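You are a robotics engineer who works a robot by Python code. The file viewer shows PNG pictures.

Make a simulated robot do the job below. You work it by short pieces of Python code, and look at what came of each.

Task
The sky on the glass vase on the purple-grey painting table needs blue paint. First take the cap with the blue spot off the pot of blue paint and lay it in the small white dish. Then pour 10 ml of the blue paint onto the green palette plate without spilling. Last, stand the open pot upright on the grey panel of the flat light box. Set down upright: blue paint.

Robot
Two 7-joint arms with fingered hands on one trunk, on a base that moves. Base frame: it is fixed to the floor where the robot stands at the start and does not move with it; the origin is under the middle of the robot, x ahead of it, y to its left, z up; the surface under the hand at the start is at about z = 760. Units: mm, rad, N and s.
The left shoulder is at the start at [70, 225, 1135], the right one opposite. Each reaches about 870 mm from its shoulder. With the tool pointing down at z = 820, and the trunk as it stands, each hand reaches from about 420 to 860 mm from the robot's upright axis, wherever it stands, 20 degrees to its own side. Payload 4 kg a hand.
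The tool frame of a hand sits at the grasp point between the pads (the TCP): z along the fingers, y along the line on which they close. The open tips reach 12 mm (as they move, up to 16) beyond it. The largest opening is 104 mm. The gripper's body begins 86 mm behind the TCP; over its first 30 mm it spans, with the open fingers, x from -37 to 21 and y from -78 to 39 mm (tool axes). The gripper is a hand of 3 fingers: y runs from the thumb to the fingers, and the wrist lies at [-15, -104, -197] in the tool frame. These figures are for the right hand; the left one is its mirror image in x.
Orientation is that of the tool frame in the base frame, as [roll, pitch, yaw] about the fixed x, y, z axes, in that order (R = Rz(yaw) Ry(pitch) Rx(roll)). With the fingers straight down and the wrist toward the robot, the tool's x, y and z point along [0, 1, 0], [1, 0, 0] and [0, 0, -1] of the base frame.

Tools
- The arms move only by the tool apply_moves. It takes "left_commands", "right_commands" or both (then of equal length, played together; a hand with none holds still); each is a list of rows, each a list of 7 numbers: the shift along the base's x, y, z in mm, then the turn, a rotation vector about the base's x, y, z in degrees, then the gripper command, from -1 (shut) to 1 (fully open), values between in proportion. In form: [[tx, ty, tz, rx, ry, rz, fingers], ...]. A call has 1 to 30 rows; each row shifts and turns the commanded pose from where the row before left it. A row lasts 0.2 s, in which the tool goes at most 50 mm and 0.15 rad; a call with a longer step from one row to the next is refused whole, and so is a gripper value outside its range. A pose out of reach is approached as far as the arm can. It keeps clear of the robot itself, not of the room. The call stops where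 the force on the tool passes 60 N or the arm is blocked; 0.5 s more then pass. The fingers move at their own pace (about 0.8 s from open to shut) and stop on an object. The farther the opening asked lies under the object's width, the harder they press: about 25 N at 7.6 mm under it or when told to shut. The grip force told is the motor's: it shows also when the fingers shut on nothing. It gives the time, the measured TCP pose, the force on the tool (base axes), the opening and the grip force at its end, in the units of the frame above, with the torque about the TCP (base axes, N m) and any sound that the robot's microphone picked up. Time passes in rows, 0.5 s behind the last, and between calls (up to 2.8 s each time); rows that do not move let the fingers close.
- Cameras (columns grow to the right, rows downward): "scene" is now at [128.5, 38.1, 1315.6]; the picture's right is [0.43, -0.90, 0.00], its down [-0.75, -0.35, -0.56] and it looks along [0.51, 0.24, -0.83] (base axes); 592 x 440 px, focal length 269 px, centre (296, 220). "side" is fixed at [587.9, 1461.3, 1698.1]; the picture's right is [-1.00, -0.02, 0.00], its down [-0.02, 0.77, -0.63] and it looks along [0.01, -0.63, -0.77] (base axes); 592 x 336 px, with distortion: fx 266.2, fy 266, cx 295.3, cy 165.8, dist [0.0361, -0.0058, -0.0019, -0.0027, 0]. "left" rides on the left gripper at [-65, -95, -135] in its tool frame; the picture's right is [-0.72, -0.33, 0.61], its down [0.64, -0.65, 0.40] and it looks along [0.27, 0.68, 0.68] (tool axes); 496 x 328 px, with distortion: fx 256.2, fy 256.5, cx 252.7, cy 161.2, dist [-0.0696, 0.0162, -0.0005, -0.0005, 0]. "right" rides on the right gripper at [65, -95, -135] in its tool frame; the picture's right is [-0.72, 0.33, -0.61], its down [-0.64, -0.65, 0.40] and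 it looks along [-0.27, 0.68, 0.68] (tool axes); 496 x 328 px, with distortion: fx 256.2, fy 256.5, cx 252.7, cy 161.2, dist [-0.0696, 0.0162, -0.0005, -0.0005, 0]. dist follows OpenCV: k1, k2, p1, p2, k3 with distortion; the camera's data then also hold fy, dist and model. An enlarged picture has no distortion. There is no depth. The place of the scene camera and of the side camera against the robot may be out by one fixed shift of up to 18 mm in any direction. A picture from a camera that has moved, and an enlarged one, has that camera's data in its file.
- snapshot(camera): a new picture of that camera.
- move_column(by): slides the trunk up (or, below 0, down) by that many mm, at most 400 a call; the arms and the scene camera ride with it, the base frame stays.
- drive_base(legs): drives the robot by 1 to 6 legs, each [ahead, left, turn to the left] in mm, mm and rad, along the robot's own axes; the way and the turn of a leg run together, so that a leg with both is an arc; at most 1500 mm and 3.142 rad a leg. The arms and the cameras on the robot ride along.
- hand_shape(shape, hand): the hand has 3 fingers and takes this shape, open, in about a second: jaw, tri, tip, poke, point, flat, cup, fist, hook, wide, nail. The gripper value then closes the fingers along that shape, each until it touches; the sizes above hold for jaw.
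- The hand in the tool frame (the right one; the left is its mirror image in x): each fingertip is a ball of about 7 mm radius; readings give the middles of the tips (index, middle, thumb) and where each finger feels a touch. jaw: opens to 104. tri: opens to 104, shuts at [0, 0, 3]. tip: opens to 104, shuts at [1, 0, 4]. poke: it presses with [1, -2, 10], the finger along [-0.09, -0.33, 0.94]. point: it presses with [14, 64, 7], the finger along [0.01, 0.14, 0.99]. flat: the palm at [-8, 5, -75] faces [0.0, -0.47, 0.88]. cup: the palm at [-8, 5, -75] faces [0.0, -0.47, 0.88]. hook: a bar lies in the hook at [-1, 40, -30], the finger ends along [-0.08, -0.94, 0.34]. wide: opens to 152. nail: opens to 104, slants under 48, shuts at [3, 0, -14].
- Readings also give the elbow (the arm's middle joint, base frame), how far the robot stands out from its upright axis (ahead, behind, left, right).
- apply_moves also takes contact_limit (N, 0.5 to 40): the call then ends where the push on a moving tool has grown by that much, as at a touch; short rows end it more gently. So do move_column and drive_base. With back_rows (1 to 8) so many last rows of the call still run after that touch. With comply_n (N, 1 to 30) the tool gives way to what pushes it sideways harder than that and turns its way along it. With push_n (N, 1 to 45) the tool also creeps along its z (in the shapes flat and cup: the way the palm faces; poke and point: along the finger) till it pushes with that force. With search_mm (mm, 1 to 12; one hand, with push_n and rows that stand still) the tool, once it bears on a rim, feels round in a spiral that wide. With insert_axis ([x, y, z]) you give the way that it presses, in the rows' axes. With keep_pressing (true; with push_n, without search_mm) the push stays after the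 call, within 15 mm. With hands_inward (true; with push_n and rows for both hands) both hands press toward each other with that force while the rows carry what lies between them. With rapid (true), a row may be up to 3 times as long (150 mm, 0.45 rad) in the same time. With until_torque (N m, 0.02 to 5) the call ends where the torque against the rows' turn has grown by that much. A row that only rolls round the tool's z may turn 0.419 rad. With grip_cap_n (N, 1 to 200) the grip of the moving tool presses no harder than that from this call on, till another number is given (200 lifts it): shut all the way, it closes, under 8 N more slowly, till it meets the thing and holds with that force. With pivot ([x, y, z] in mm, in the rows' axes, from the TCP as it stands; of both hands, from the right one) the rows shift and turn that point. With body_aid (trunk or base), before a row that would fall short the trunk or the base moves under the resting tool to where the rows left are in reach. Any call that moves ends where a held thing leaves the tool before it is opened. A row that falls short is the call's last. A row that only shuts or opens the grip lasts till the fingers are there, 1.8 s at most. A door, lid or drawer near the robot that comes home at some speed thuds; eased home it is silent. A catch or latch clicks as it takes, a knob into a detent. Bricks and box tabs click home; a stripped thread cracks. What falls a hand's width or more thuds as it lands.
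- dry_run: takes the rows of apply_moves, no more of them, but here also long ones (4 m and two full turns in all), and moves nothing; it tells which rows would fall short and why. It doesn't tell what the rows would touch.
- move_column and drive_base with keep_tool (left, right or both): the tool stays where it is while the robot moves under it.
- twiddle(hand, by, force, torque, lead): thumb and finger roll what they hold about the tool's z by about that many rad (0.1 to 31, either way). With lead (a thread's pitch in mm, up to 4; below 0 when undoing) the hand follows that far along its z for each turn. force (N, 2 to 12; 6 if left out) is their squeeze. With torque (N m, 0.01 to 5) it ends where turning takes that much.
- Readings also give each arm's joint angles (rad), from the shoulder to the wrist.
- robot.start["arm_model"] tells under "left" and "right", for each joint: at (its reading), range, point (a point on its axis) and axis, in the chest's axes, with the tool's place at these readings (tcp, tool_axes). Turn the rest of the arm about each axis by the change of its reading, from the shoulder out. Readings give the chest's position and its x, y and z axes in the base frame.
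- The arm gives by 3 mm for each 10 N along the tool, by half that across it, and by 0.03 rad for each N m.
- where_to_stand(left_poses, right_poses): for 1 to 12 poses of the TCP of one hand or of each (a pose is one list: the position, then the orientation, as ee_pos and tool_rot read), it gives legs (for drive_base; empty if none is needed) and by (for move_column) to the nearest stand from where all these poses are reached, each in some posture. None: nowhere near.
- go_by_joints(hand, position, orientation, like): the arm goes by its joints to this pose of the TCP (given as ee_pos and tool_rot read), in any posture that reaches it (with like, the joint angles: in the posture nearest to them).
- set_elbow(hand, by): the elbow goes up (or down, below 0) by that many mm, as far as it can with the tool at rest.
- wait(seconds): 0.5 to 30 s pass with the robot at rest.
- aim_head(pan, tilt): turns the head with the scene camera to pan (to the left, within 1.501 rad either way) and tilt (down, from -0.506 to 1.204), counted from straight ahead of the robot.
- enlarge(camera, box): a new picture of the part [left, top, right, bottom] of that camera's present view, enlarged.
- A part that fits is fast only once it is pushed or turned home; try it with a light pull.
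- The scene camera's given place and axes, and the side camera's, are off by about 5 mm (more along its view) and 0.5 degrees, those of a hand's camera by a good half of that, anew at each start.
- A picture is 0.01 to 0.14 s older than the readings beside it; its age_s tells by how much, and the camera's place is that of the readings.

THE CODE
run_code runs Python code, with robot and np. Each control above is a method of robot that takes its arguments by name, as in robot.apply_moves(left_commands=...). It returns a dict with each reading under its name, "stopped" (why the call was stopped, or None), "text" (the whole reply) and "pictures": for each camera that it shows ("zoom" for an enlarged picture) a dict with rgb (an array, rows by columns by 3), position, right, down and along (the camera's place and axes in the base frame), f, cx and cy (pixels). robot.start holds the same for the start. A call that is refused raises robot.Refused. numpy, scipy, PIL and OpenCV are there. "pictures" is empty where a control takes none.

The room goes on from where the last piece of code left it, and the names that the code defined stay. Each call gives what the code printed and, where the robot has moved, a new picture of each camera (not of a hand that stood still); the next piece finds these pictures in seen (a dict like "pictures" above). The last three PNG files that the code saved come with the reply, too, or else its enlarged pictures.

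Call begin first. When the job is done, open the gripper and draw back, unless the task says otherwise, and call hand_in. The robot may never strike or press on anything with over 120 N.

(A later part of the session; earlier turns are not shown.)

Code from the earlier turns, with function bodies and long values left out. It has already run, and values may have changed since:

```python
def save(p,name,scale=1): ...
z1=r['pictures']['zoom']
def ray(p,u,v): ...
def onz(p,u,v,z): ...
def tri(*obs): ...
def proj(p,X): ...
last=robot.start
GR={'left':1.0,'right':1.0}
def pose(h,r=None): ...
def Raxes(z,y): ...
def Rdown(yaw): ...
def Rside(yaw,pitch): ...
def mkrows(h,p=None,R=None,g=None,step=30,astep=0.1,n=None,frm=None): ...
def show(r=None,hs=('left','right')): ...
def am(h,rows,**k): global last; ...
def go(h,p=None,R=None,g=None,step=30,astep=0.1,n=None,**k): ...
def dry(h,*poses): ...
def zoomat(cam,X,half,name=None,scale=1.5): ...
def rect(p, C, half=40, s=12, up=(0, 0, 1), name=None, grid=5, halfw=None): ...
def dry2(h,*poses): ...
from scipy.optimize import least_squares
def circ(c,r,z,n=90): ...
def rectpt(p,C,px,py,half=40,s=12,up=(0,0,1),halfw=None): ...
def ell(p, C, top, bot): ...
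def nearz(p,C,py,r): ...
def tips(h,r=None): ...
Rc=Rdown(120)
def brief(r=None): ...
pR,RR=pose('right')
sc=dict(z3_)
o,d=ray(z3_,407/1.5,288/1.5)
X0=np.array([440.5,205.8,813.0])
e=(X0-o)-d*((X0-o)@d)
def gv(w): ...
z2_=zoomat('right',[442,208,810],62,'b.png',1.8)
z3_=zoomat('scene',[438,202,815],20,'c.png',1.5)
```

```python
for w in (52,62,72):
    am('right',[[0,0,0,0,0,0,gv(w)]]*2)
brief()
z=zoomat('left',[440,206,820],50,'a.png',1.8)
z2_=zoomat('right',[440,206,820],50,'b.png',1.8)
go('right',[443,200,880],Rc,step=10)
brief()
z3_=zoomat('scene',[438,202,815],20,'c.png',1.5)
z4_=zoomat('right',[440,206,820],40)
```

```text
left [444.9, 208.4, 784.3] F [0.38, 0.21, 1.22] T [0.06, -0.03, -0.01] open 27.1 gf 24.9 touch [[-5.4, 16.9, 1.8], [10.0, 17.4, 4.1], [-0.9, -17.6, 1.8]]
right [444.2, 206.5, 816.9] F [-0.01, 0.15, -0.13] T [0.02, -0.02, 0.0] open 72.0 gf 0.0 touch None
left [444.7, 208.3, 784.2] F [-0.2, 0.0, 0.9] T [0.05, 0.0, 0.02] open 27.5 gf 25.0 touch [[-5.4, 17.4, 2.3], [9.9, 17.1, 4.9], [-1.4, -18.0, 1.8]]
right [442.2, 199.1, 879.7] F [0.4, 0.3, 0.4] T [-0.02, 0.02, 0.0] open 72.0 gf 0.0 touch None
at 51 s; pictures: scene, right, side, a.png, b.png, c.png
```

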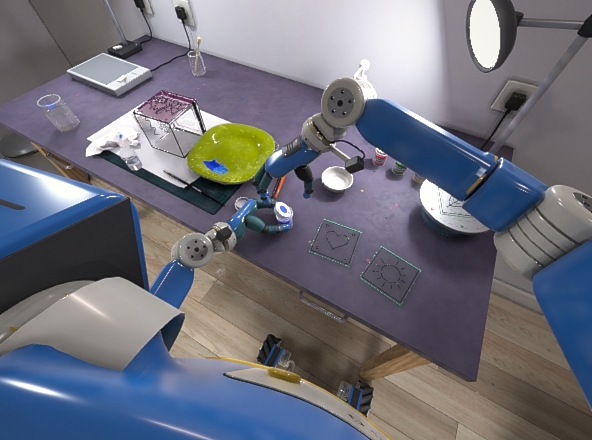

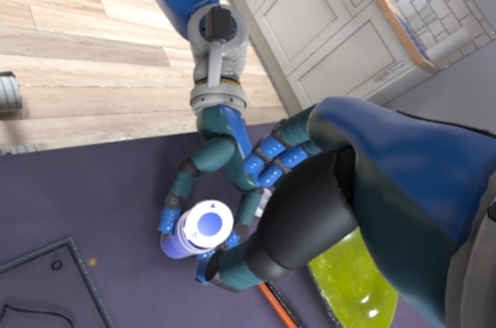

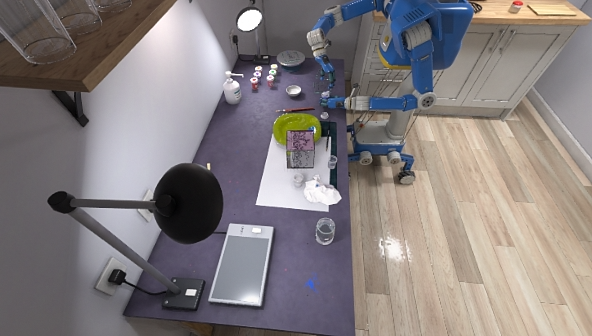

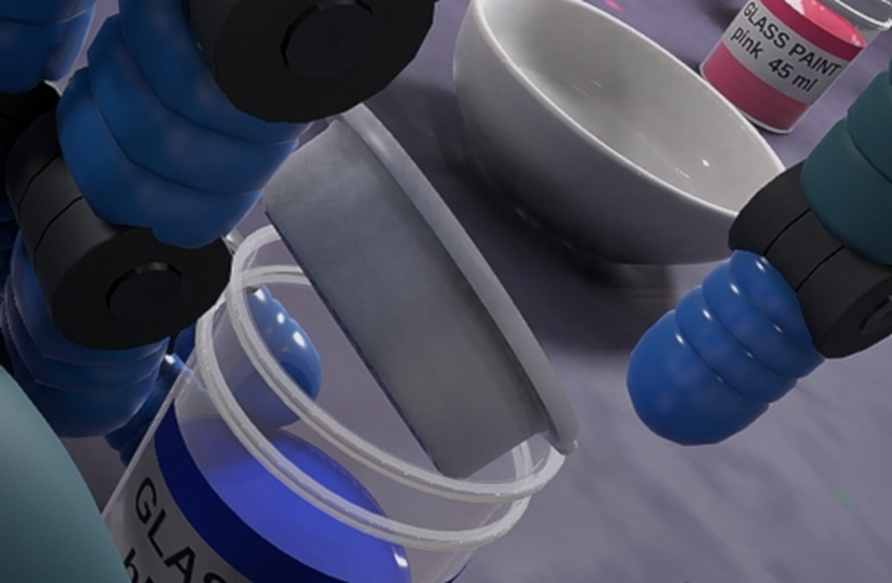

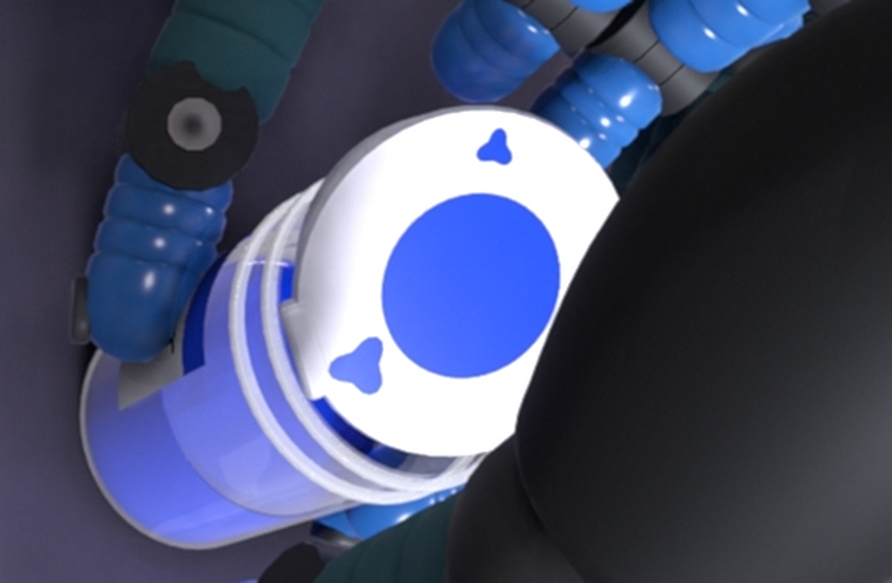

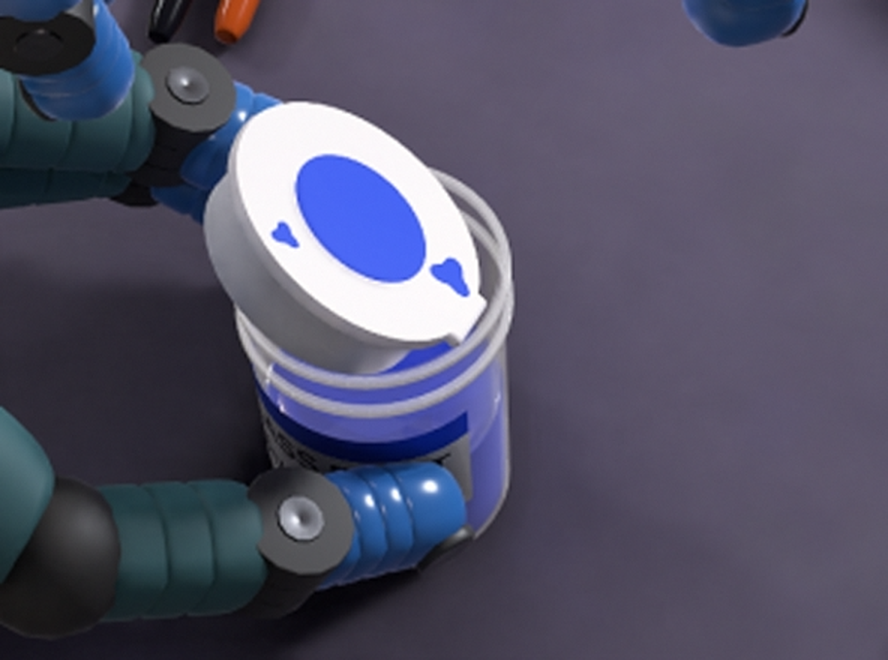

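```python
sc=dict(z3_); sc['position']=np.array(z3_['position'])+e
F={}
for nm,a,b in [('spot',(471,286),(361,218)),('mark',(496,149),(285,235)),('big',(361,366),(451,276))]:
    X,res=tri((z2_,a[0]/1.8,a[1]/1.8),(sc,b[0]/1.5,b[1]/1.5));F[nm]=X;print(nm,X,res)
n=np.cross(F['mark']-F['spot'],F['big']-F['spot']);n/=np.linalg.norm(n);n*=np.sign(n[2]);print('normal',n*100,'az',np.degrees(np.arctan2(n[1],n[0])),'tilt',np.degrees(np.arccos(n[2])))
go('right',[480,140,900],Rdown(80))
last=robot.hand_shape(shape='tip',hand='right');GR['right']=1.0
print(last['right_fingertips'],last['right_opening'])
am('right',[[0,0,0,0,0,0,gv(56)]]*3);print(last['right_fingertips'],last['right_opening'])
am('right',[[0,0,0,0,0,0,gv(34)]]*3);print(last['right_fingertips'],last['right_opening'])
am('right',[[0,0,0,0,0,0,gv(56)]]*3)
```

```text
spot [441.2 207.7 821.4] [0.1, 0.1]
mark [428.4 212.3 830.7] [0.3, 0.3]
big [443.4 195.2 812.2] [0.1, 0.1]
normal [ 38.7 -50.   77.5] az -52.27087682702425 tilt 39.17547383900094
[[-0.4, 57.6, 3.6], [-8.8, -3.5, -41.8], [-0.9, -59.1, 2.2]] 98.3
[[0.0, 34.8, 4.3], [-8.8, -4.0, -46.5], [0.7, -36.1, 2.1]] 55.6
[[-0.7, 24.4, 4.1], [-7.9, -4.0, -47.1], [-0.4, -24.7, 2.8]] 34.0
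at 59 s; pictures: scene, right, side
```

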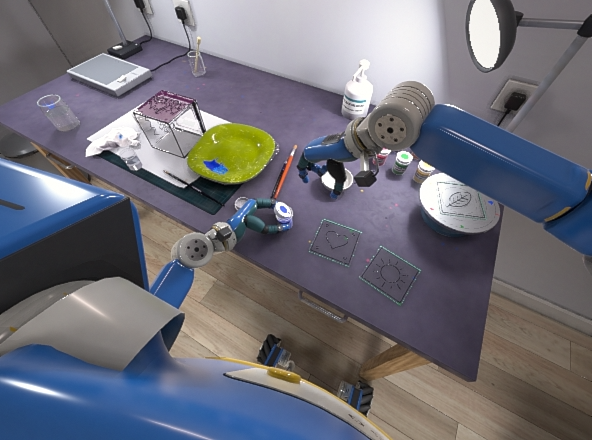

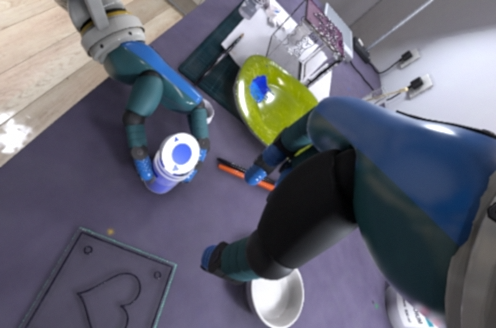

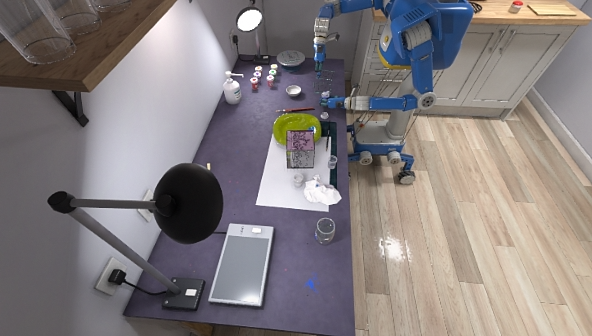

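```python
az=np.arctan2(n[1],n[0])+np.pi/2
yax=np.array([np.cos(az),np.sin(az),0])
Rp=Raxes(-n,yax); ups=Rp.apply([1,0,0]);print(ups)
spot=F['spot']+[2.5,1.2,0.3]
Q=spot-6.5*n+2*ups
TP=Q+3.3*n;print(TP)
print(dry2('right',(TP+80*n,Rp),(TP,Rp),(TP+[0,0,50],Rp),([615,141,860],Rdown(40)),([615,141,785],Rdown(40))))
go('right',TP+85*n,Rp,step=20)
go('right',TP+35*n,Rp,step=10,contact_limit=3)
show(hs=['right'])
z=zoomat('left',[444,204,825],70,'a.png',1.8)
z2_=zoomat('right',[440,206,820],60,'b.png',1.8)
z3_=zoomat('scene',[444,200,825],28,'c.png',1.5)
```

```text
[-0.5  0.6  0.6]
[441.5 211.7 820.4]
every row is in reach
t 64.0 stopped None
  right [456.7, 193.9, 848.2] [3.136, -0.686, 2.231] F [0.5, -0.5, 0.0] T [-0.01, 0.02, 0.03] open 54.6 gf 0.0 q [0.897, 0.386, -1.051, 1.702, 1.035, -0.808, 0.859] elb [346.5, -278.2, 961.9]
at 64 s; pictures: scene, right, side, a.png, b.png, c.png
```

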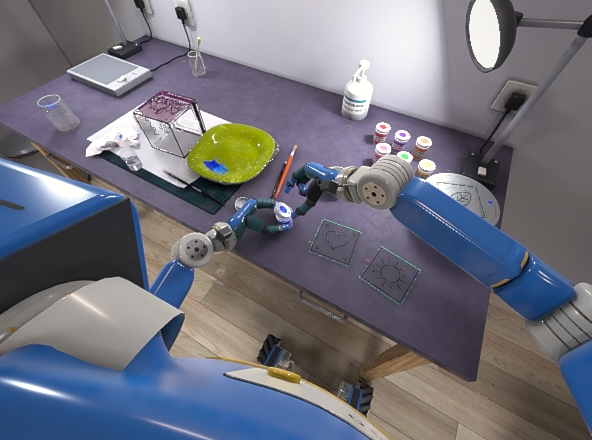

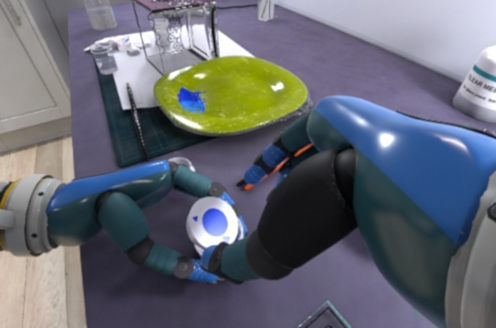

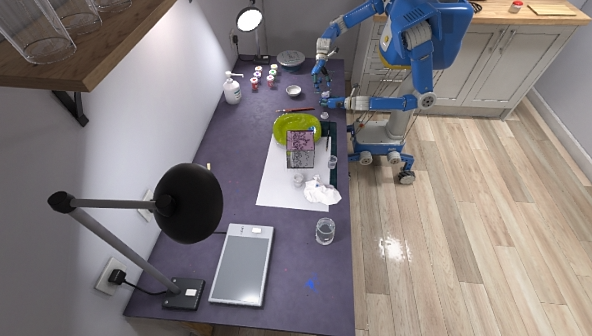

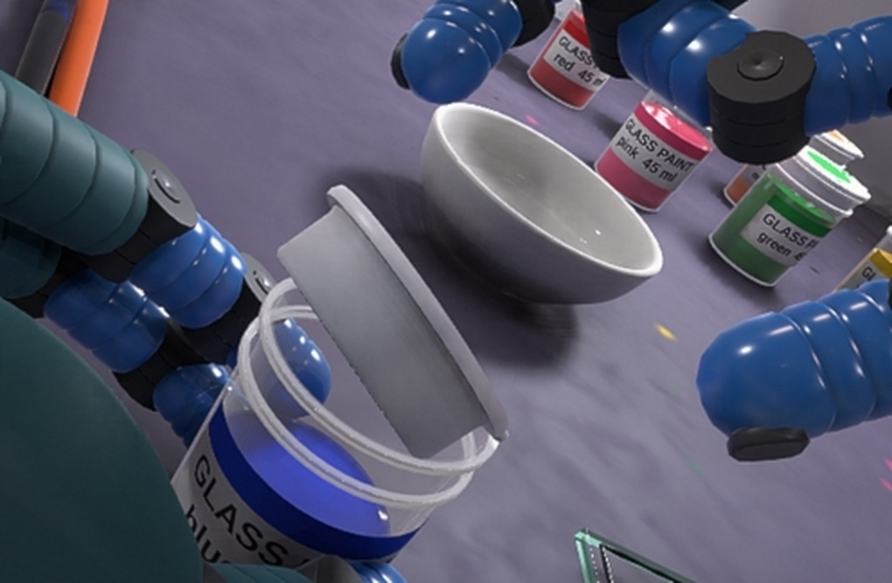

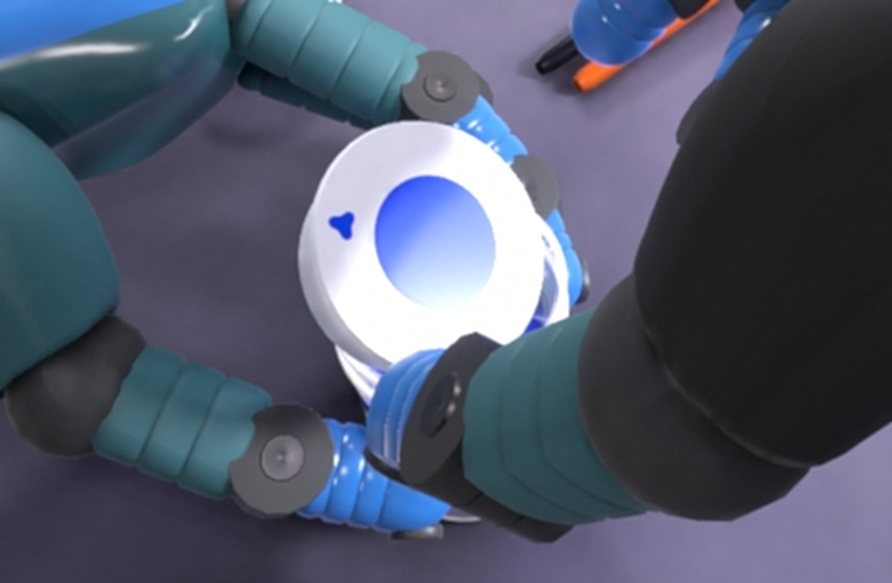

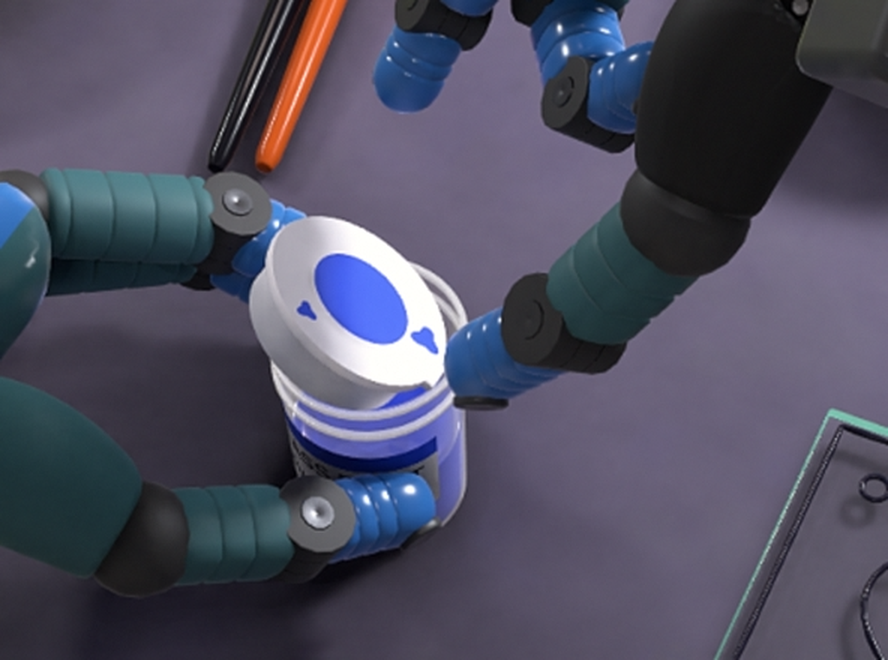

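```python
def shifted(p,pairs):
    q=dict(p);es=[]
    for (u,v),X in pairs:
        o,d=ray(p,u,v);es.append((X-o)-d*((X-o)@d))
    q['position']=np.array(p['position'])+np.mean(es,0);print('  shifts',np.array(es).round(1).tolist());return q
T=tips('right');pR,RR=pose('right')
L_=shifted(z,[((445/1.8,58/1.8),T[0]),((762/1.8,375/1.8),T[2])])
S_=shifted(z3_,[((408/1.5,78/1.5),T[0]),((482/1.5,365/1.5),T[2])])
R_=shifted(z2_,[((612/1.8,28/1.8),T[0])])
oL=(L_,425/1.8,309/1.8);oS=(S_,361/1.5,298/1.5);oR=(R_,435/1.8,240/1.8)
for obs in [(oL,oS),(oL,oR),(oR,oS),(oL,oR,oS)]:
    X,res=tri(*obs);print(X,res,RR.inv().apply(X-pR))
X,res=tri((S_,307/1.5,310/1.5),(R_,343/1.8,224/1.8));print('mark',res,RR.inv().apply(X-pR))
```

```text
shifts [[0.7, 2.8, 0.4], [2.5, 3.4, 0.3]]
  shifts [[2.2, -7.1, -1.1], [1.8, -8.6, -1.5]]
  shifts [[3.9, -2.4, 0.2]]
[445.1 208.3 822.7] [1.3, 1.3] [-1.9 -0.5 31.4]
[443.6 208.9 823.4] [1.3, 1.3] [-0.3 -1.3 31.7]
[443.6 207.9 826.9] [0.1, 0.1] [ 1.3 -1.9 28.5]
[444.3 208.8 823.7] [1.7, 1.1, 1.1] [-0.5 -0.9 31.2]
mark [0.1, 0.1] [15.6 -8.9 28.9]
at 64 s; pictures: none, as the robot has not moved
```

```python
d=RR.apply([1.5,-1,33.8]);tgt=pR+d
am('right',[[*(d/7),0,0,0,gv(56)]]*7,contact_limit=2)
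print(tgt);brief()
am('right',[[0,0,0,0,0,0,gv(47)]]*2);brief()
z=zoomat('left',[440,206,818],62,'a.png',1.8)
z2_=zoomat('right',[440,206,820],60,'b.png',1.8)
z3_=zoomat('scene',[438,202,818],22,'c.png',1.5)
```

```text
[442.2 211.2 823. ]
left [444.8, 208.0, 784.4] F [-0.2, 0.2, 1.5] T [-0.01, -0.02, -0.02] open 27.4 gf 24.7 touch [[-5.1, 15.9, 2.1], [9.9, 16.8, 3.7], [0.3, -19.4, 1.8]]
right [440.7, 210.9, 823.6] F [0.2, 0.0, -0.1] T [-0.04, 0.0, -0.02] open 54.6 gf 0.0 touch None
left [444.8, 208.0, 784.4] F [-0.19, -0.34, 1.86] T [0.03, 0.02, 0.0] open 27.4 gf 24.8 touch [[-5.1, 15.4, 1.8], [10.0, 17.1, 4.3], [-0.1, -18.7, 2.6]]
right [440.9, 210.7, 823.7] F [0.14, 0.1, -0.03] T [-0.01, 0.02, 0.02] open 45.4 gf 0.0 touch None
at 67 s; pictures: scene, right, side, a.png, b.png, c.png
```

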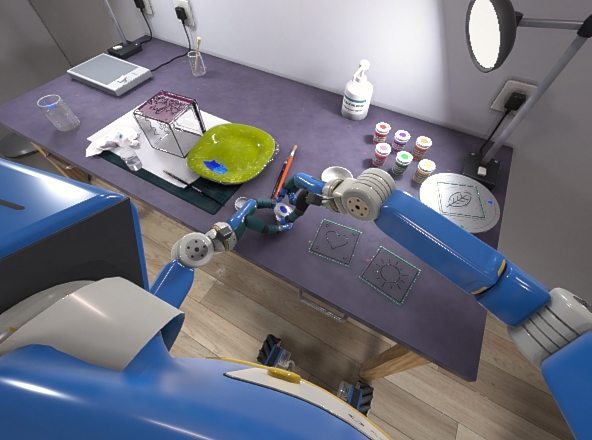

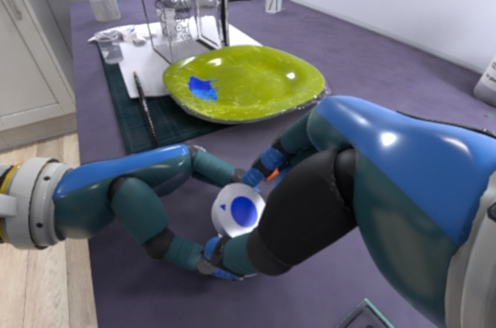

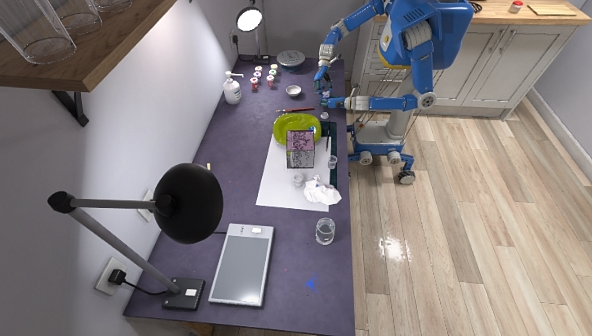

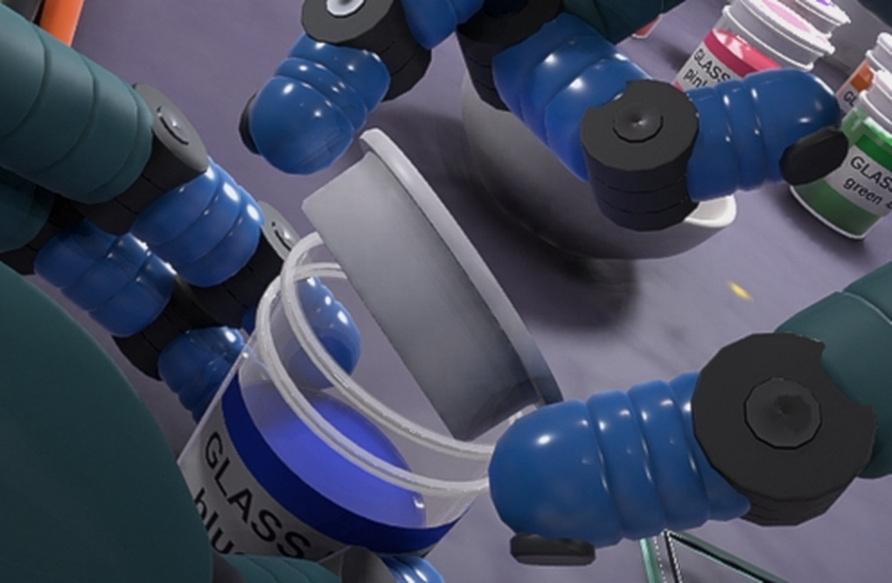

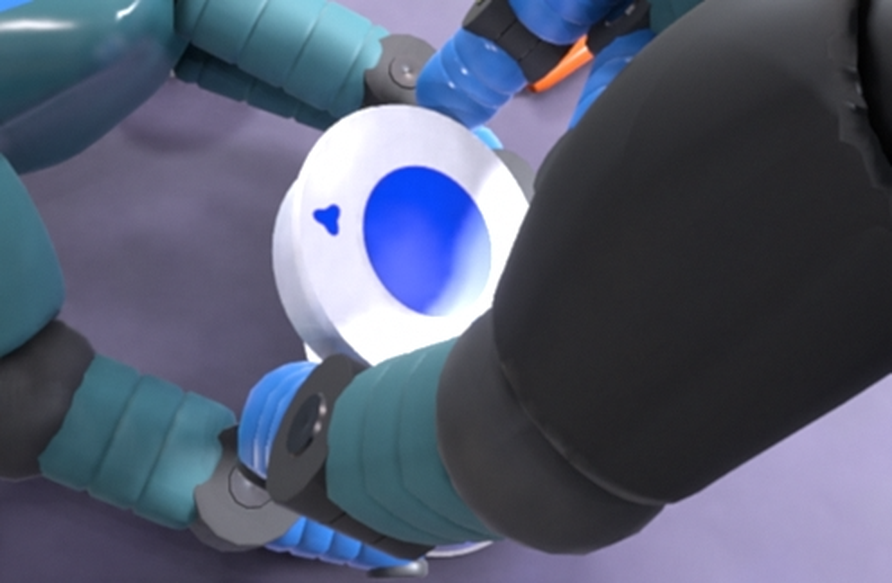

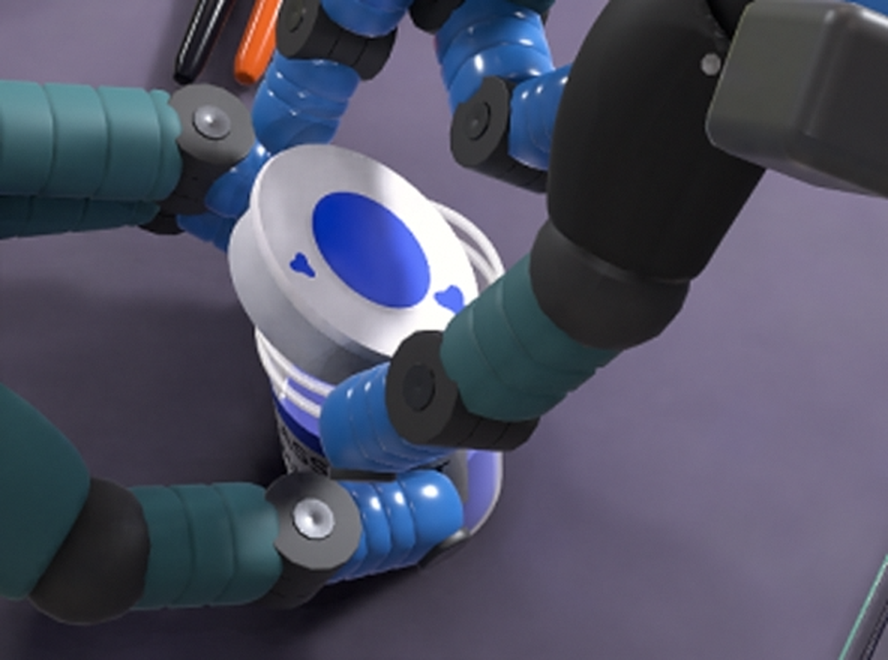

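```python
T=tips('right');pR,RR=pose('right');print(last['right_fingertips'])
L_=shifted(z,[((303/1.8,120/1.8),T[0]),((565/1.8,475/1.8),T[2])])
S_=shifted(z3_,[((297/1.5,125/1.5),T[0]),((372/1.5,422/1.5),T[2])])
R_=shifted(z2_,[((462/1.8,88/1.8),T[0])])
oL=(L_,468/1.8,268/1.8);oS=(S_,372/1.5,250/1.5);oR=(R_,427/1.8,240/1.8)
for obs in [(oL,oS),(oL,oR),(oR,oS),(oL,oR,oS)]:
    X,res=tri(*obs);print(X,res,RR.inv().apply(X-pR))
```

```text
[[0.2, 29.5, 3.9], [-9.6, -3.4, -46.4], [-0.8, -31.1, 2.7]]
  shifts [[0.6, 0.8, 1.1], [2.2, 2.0, 1.5]]
  shifts [[1.7, -7.1, -1.7], [0.4, -9.6, -3.0]]
  shifts [[1.5, -3.3, -1.7]]
[442.3 206.4 824.1] [0.6, 0.6] [-3.  -1.5 -3.1]
[440.8 206.6 824.6] [0.1, 0.1] [-1.9 -2.6 -2.7]
[440.  205.1 827.9] [0.4, 0.4] [-0.3 -4.1 -5.7]
[441.4 206.5 824.7] [0.5, 0.5, 0.9] [-2.1 -2.2 -3.1]
at 67 s; pictures: none, as the robot has not moved
```

```python
d=RR.apply([0,-1.2,0.3])
am('right',[[*d,0,0,0,gv(47)],[0,0,0,0,0,0,gv(47)]])
am('right',[[0,0,0,0,0,0,-1]]*4,grip_cap_n=4);brief();print(last['right_fingertips'])
z=zoomat('left',[440,206,818],62,'a.png',1.8)
z2_=zoomat('right',[440,206,820],60,'b.png',1.8)
z3_=zoomat('scene',[438,202,818],22,'c.png',1.5)
```

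```text
left [444.9, 208.0, 784.2] F [0.34, -0.68, 1.16] T [0.04, 0.03, 0.0] open 27.4 gf 24.6 touch [[-4.9, 16.6, 1.4], [9.3, 17.3, 4.6], [-0.6, -19.1, 2.0]]
right [439.2, 212.7, 822.4] F [-0.2, 0.36, -0.02] T [0.01, -0.02, 0.0] open 31.2 gf 3.7 touch [[0.1, 18.8, 1.3], None, [-0.9, -20.6, -1.9]]
[[0.3, 24.1, 4.0], [-9.3, -3.9, -53.7], [0.2, -23.7, 2.3]]
at 69 s; pictures: scene, right, side, a.png, b.png, c.png
```

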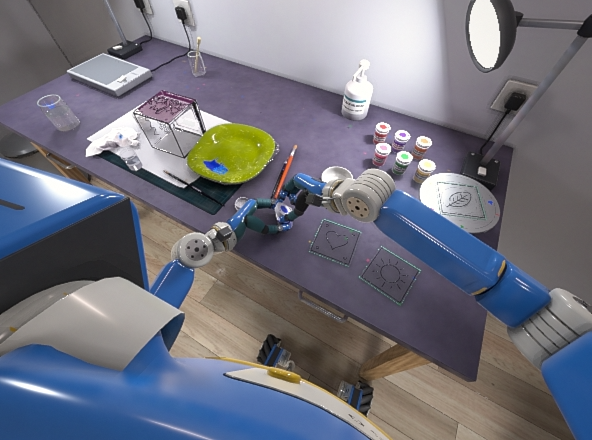

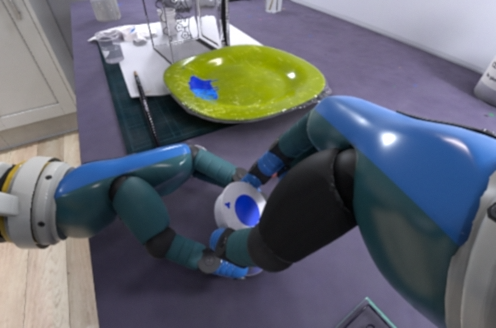

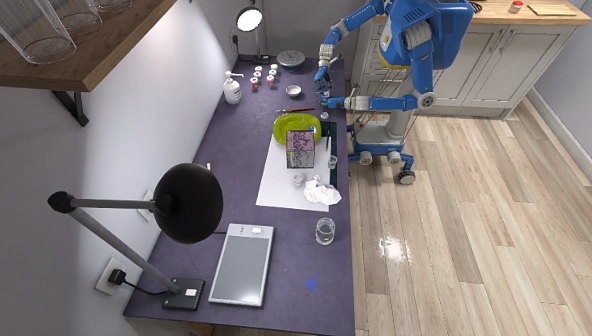

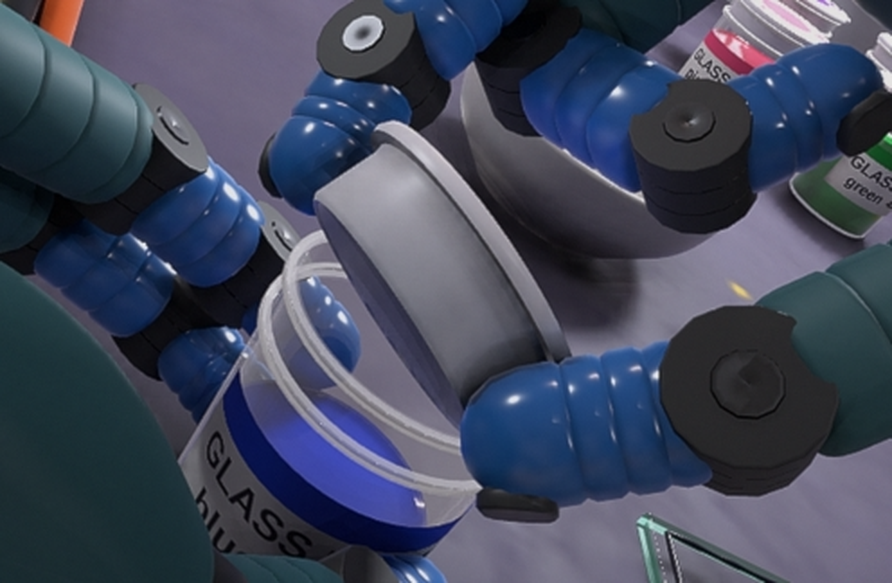

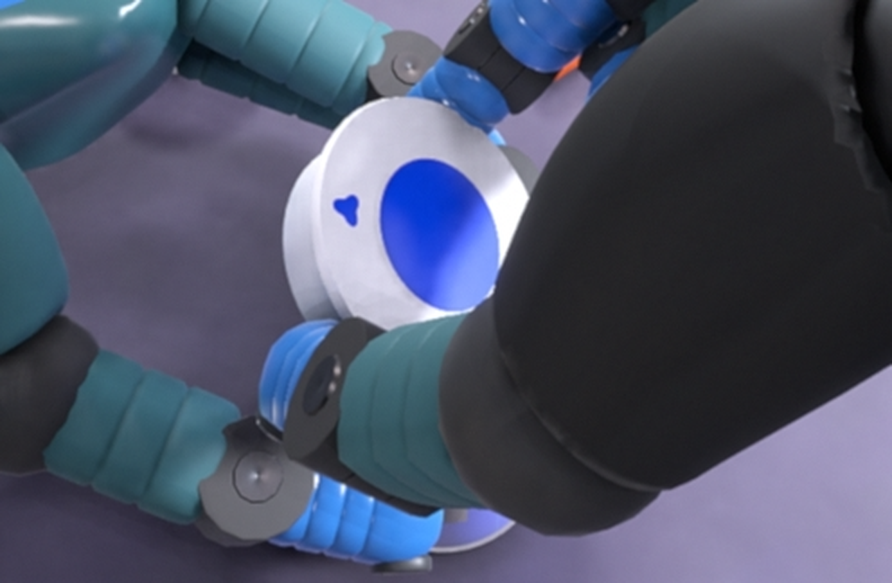

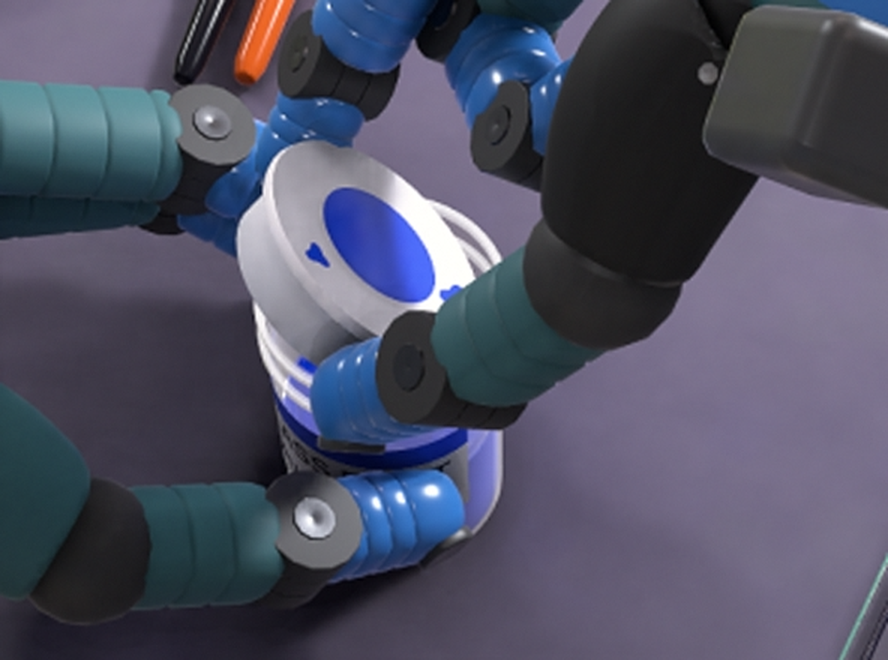

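```python
am('right',[[-0.2,0.3,2,0,0,0,-1]]*5+[[0,0,5,0,0,0,-1]]*6,contact_limit=3);brief()
z=zoomat('left',[440,206,830],90,'a.png',1.8)
z2_=zoomat('right',pose('right')[0],60,'b.png',1.8)
z3_=zoomat('scene',[438,202,830],30,'c.png',1.5)
```

```text
left [444.9, 208.1, 784.3] F [0.2, -0.4, 1.6] T [-0.01, 0.0, 0.0] open 27.4 gf 24.3 touch [[-4.8, 15.7, 1.9], [10.6, 16.3, 4.0], [0.7, -19.0, 2.0]]
right [438.6, 212.1, 862.3] F [-1.0, -0.5, 0.9] T [0.02, -0.02, -0.02] open 31.2 gf 4.0 touch [[0.8, 19.1, 1.2], None, [-0.9, -19.3, -2.6]]
at 72 s; pictures: scene, right, side, a.png, b.png, c.png
```

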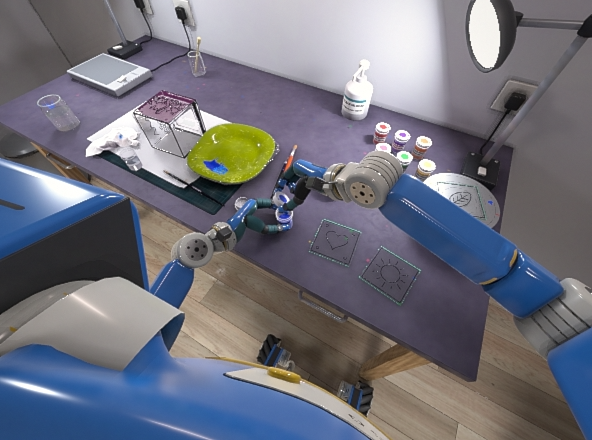

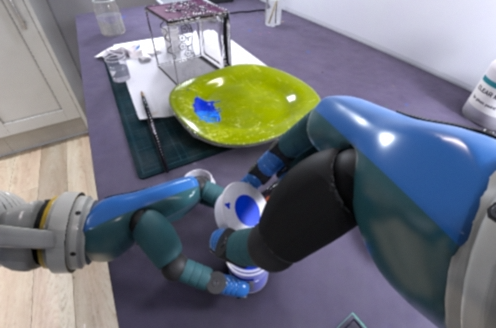

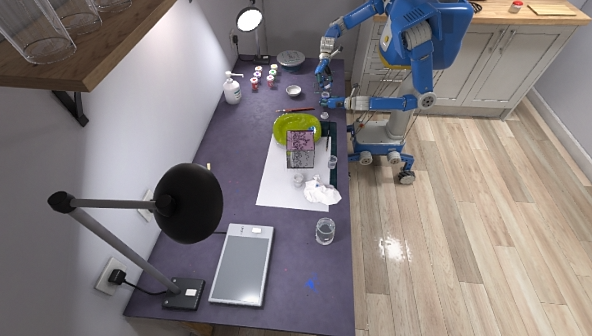

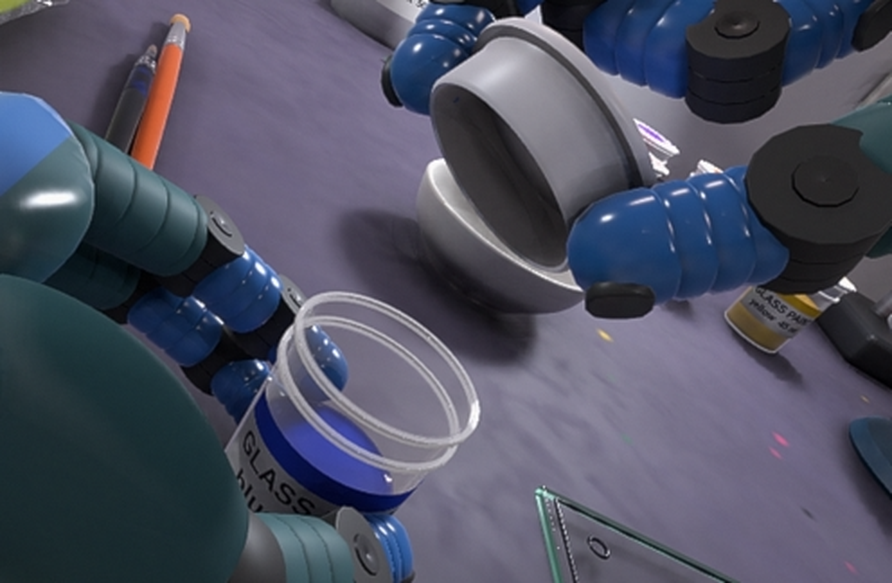

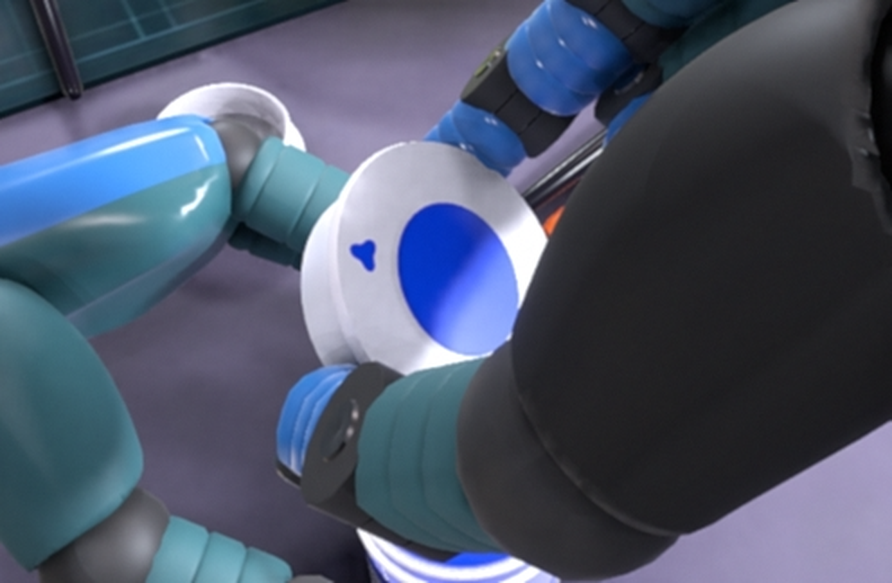

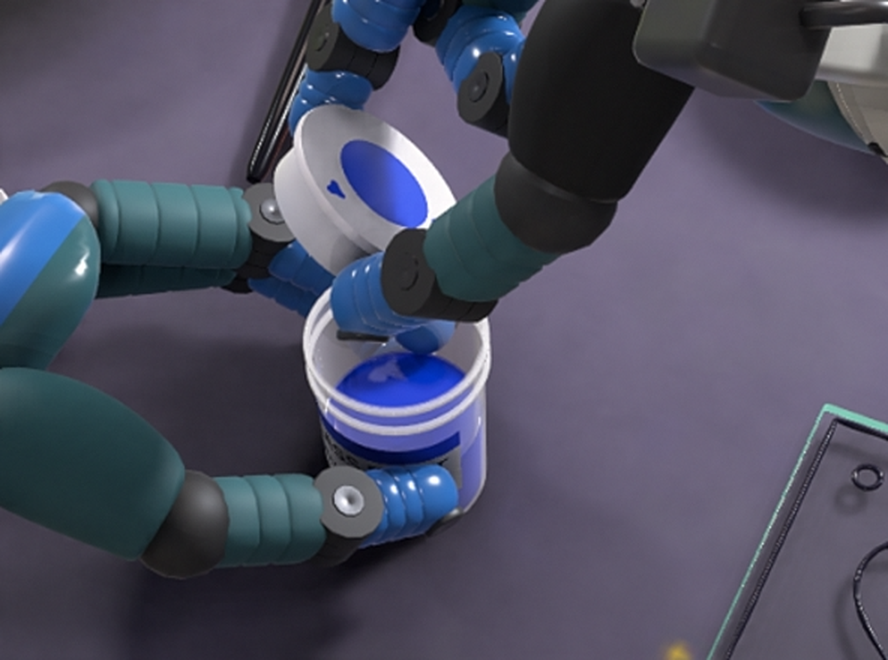

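```python
Rd=Rdown(40)
go('right',[560,130,870],Rd,step=15,astep=0.07);brief()
zd1=zoomat('left',[615,141,785],50,'a.png',1.8)
zd2=zoomat('right',[615,141,785],60,'b.png',1.8)
zd3=zoomat('side',[600,141,810],25,'c.png',1.5)
```

```text
left [444.9, 208.2, 784.3] F [0.0, 0.5, 1.3] T [0.05, 0.0, -0.02] open 27.4 gf 24.5 touch [[-5.0, 15.9, 2.8], [10.0, 17.5, 3.8], [-0.3, -19.0, 2.9]]
right [561.2, 128.8, 870.7] F [0.0, -0.5, 0.3] T [0.0, -0.01, -0.01] open 31.2 gf 4.0 touch [[0.4, 19.0, 1.0], None, [-0.6, -20.2, -1.5]]
at 74 s; pictures: scene, right, side, a.png, b.png, c.png
```

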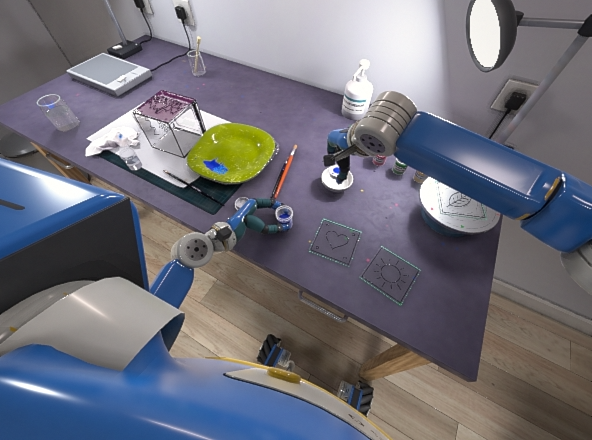

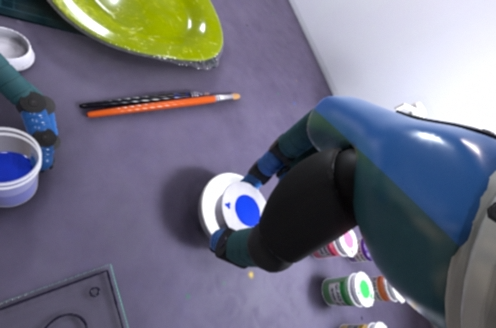

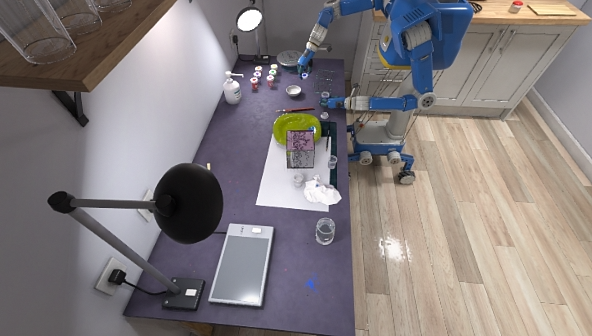

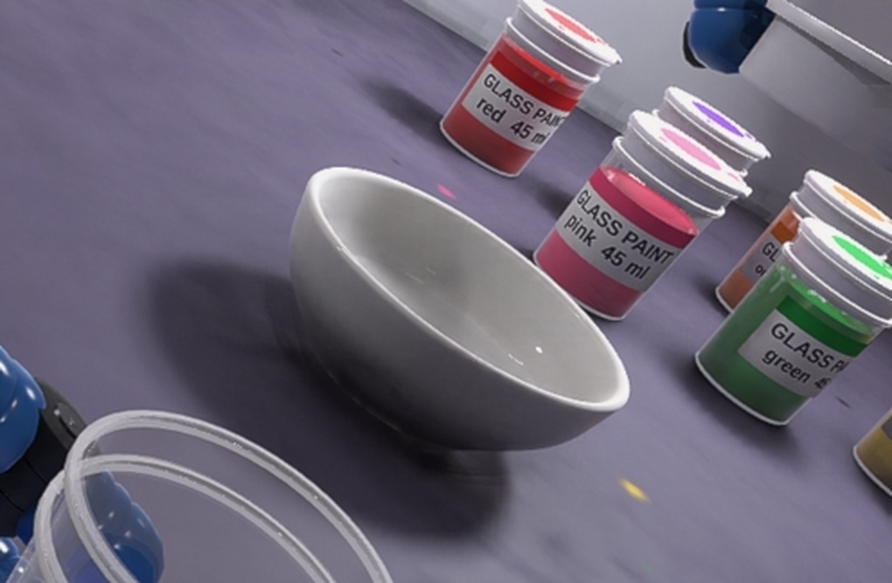

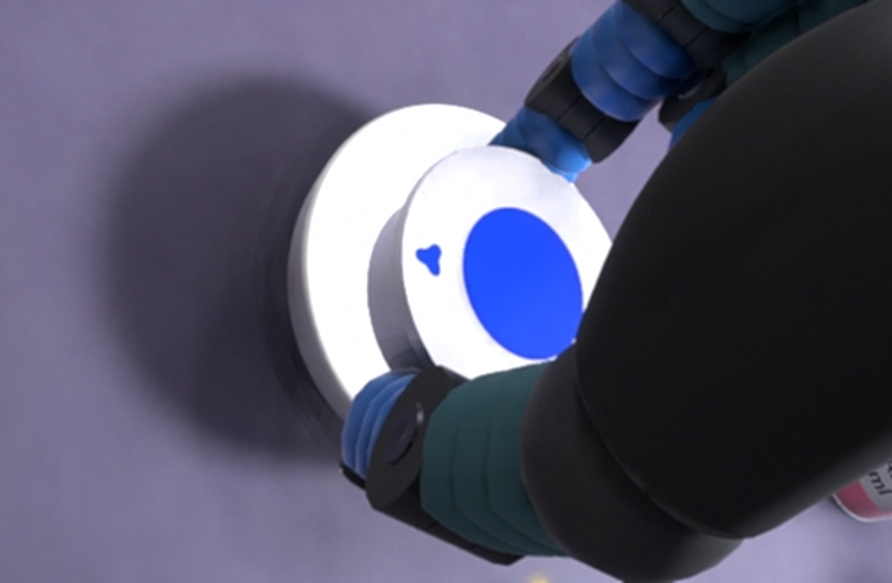

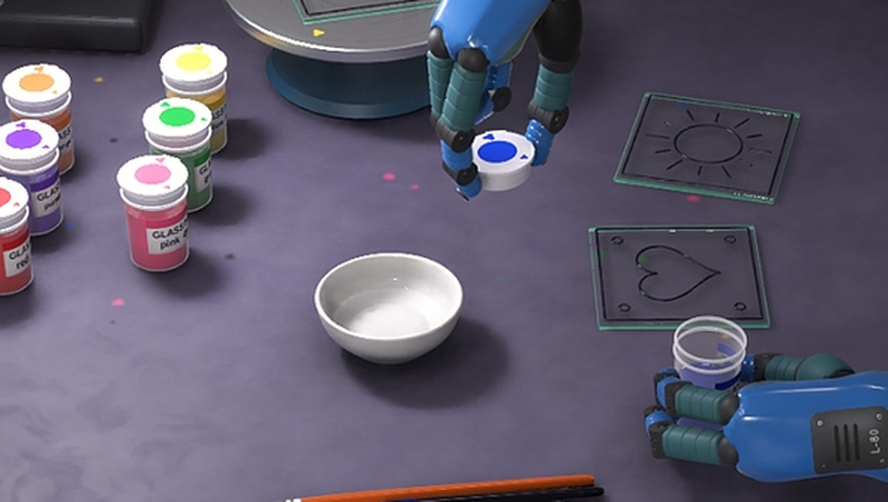

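```python
def fitcirc(sets,x0,fixz=None):
    def res(x):
        out=[]
        for p,pts,s in sets:
            z=x[2] if fixz is None else fixz
            cu=proj(p,circ(x[:2],x[3],z,720))*s
            for q in pts: out.append(np.min(np.linalg.norm(cu-np.array(q),axis=1)))
        return np.array(out)
    r=least_squares(res,x0,diff_step=1e-4);return r.x,np.abs(r.fun).mean()
sL=(zd1,[(308,185),(335,167),(450,207),(560,290),(630,385),(608,411),(500,373),(380,293),(318,218)],1.8)
sR=(zd2,[(435,103),(350,140),(308,215),(302,280),(325,365),(497,120)],1.8)
print(fitcirc([sL,sR],[615,141,790,42]))
sS=(zd3,[(315,297),(388,253),(463,295),(390,339),(338,266),(442,267),(338,329),(442,327)],1.5)
print(fitcirc([sS],[625,151,790,42],fixz=789))
print('side offset at cap',onz(zd3,497/1.5,152/1.5,875), pose('right')[0])
sC=(z1,[(414,77),(480,29),(553,85),(487,132),(432,43),(535,47),(435,115),(535,118)],1)
print(fitcirc([sC],[620,148,790,42],fixz=789))
```

```text
(array([617. , 137.3, 790.8,  43.1]), np.float64(2.909371298028546))
(array([628.6, 153.3, 790. ,  41.8]), np.float64(0.5512002497316323))
side offset at cap [569.4 143.1 875. ] [561.2 128.8 870.7]
(array([620.1, 147.3, 791. ,  41.9]), np.float64(0.5693415169840703))
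at 74 s; pictures: none, as the robot has not moved
```

```python
a=np.radians(40);yax=np.array([np.cos(a),np.sin(a),0])
hz=np.array([np.cos(a-np.pi/2),np.sin(a-np.pi/2),0])
nd=hz*np.sin(np.radians(18))+np.array([0,0,np.cos(np.radians(18))])
Rd2=Raxes(-nd,yax)
D=np.array([619.5,139,0.])
go('right',D+[0,0,840],Rd2,step=15,astep=0.07)
go('right',D+[0,0,800],Rd2,step=8,contact_limit=2);brief()
zd1=zoomat('left',[615,141,790],50,'a.png',1.8)
zd2=zoomat('right',[615,141,785],75,'b.png',1.8)
zd3=zoomat('side',[625,150,795],16,'c.png',1.5)
```

```text
left [444.8, 208.2, 784.3] F [-0.1, 1.0, 1.0] T [-0.02, 0.04, 0.03] open 27.6 gf 24.5 touch [[-4.7, 15.6, 1.6], [9.9, 17.0, 4.0], [-0.4, -19.0, 1.7]]
right [619.1, 135.3, 802.9] F [0.5, 0.2, -0.1] T [-0.02, -0.02, 0.02] open 31.9 gf 3.7 touch [[0.2, 17.9, 0.1], None, [-1.2, -20.4, -2.1]]
at 78 s; pictures: scene, right, side, a.png, b.png, c.png
```

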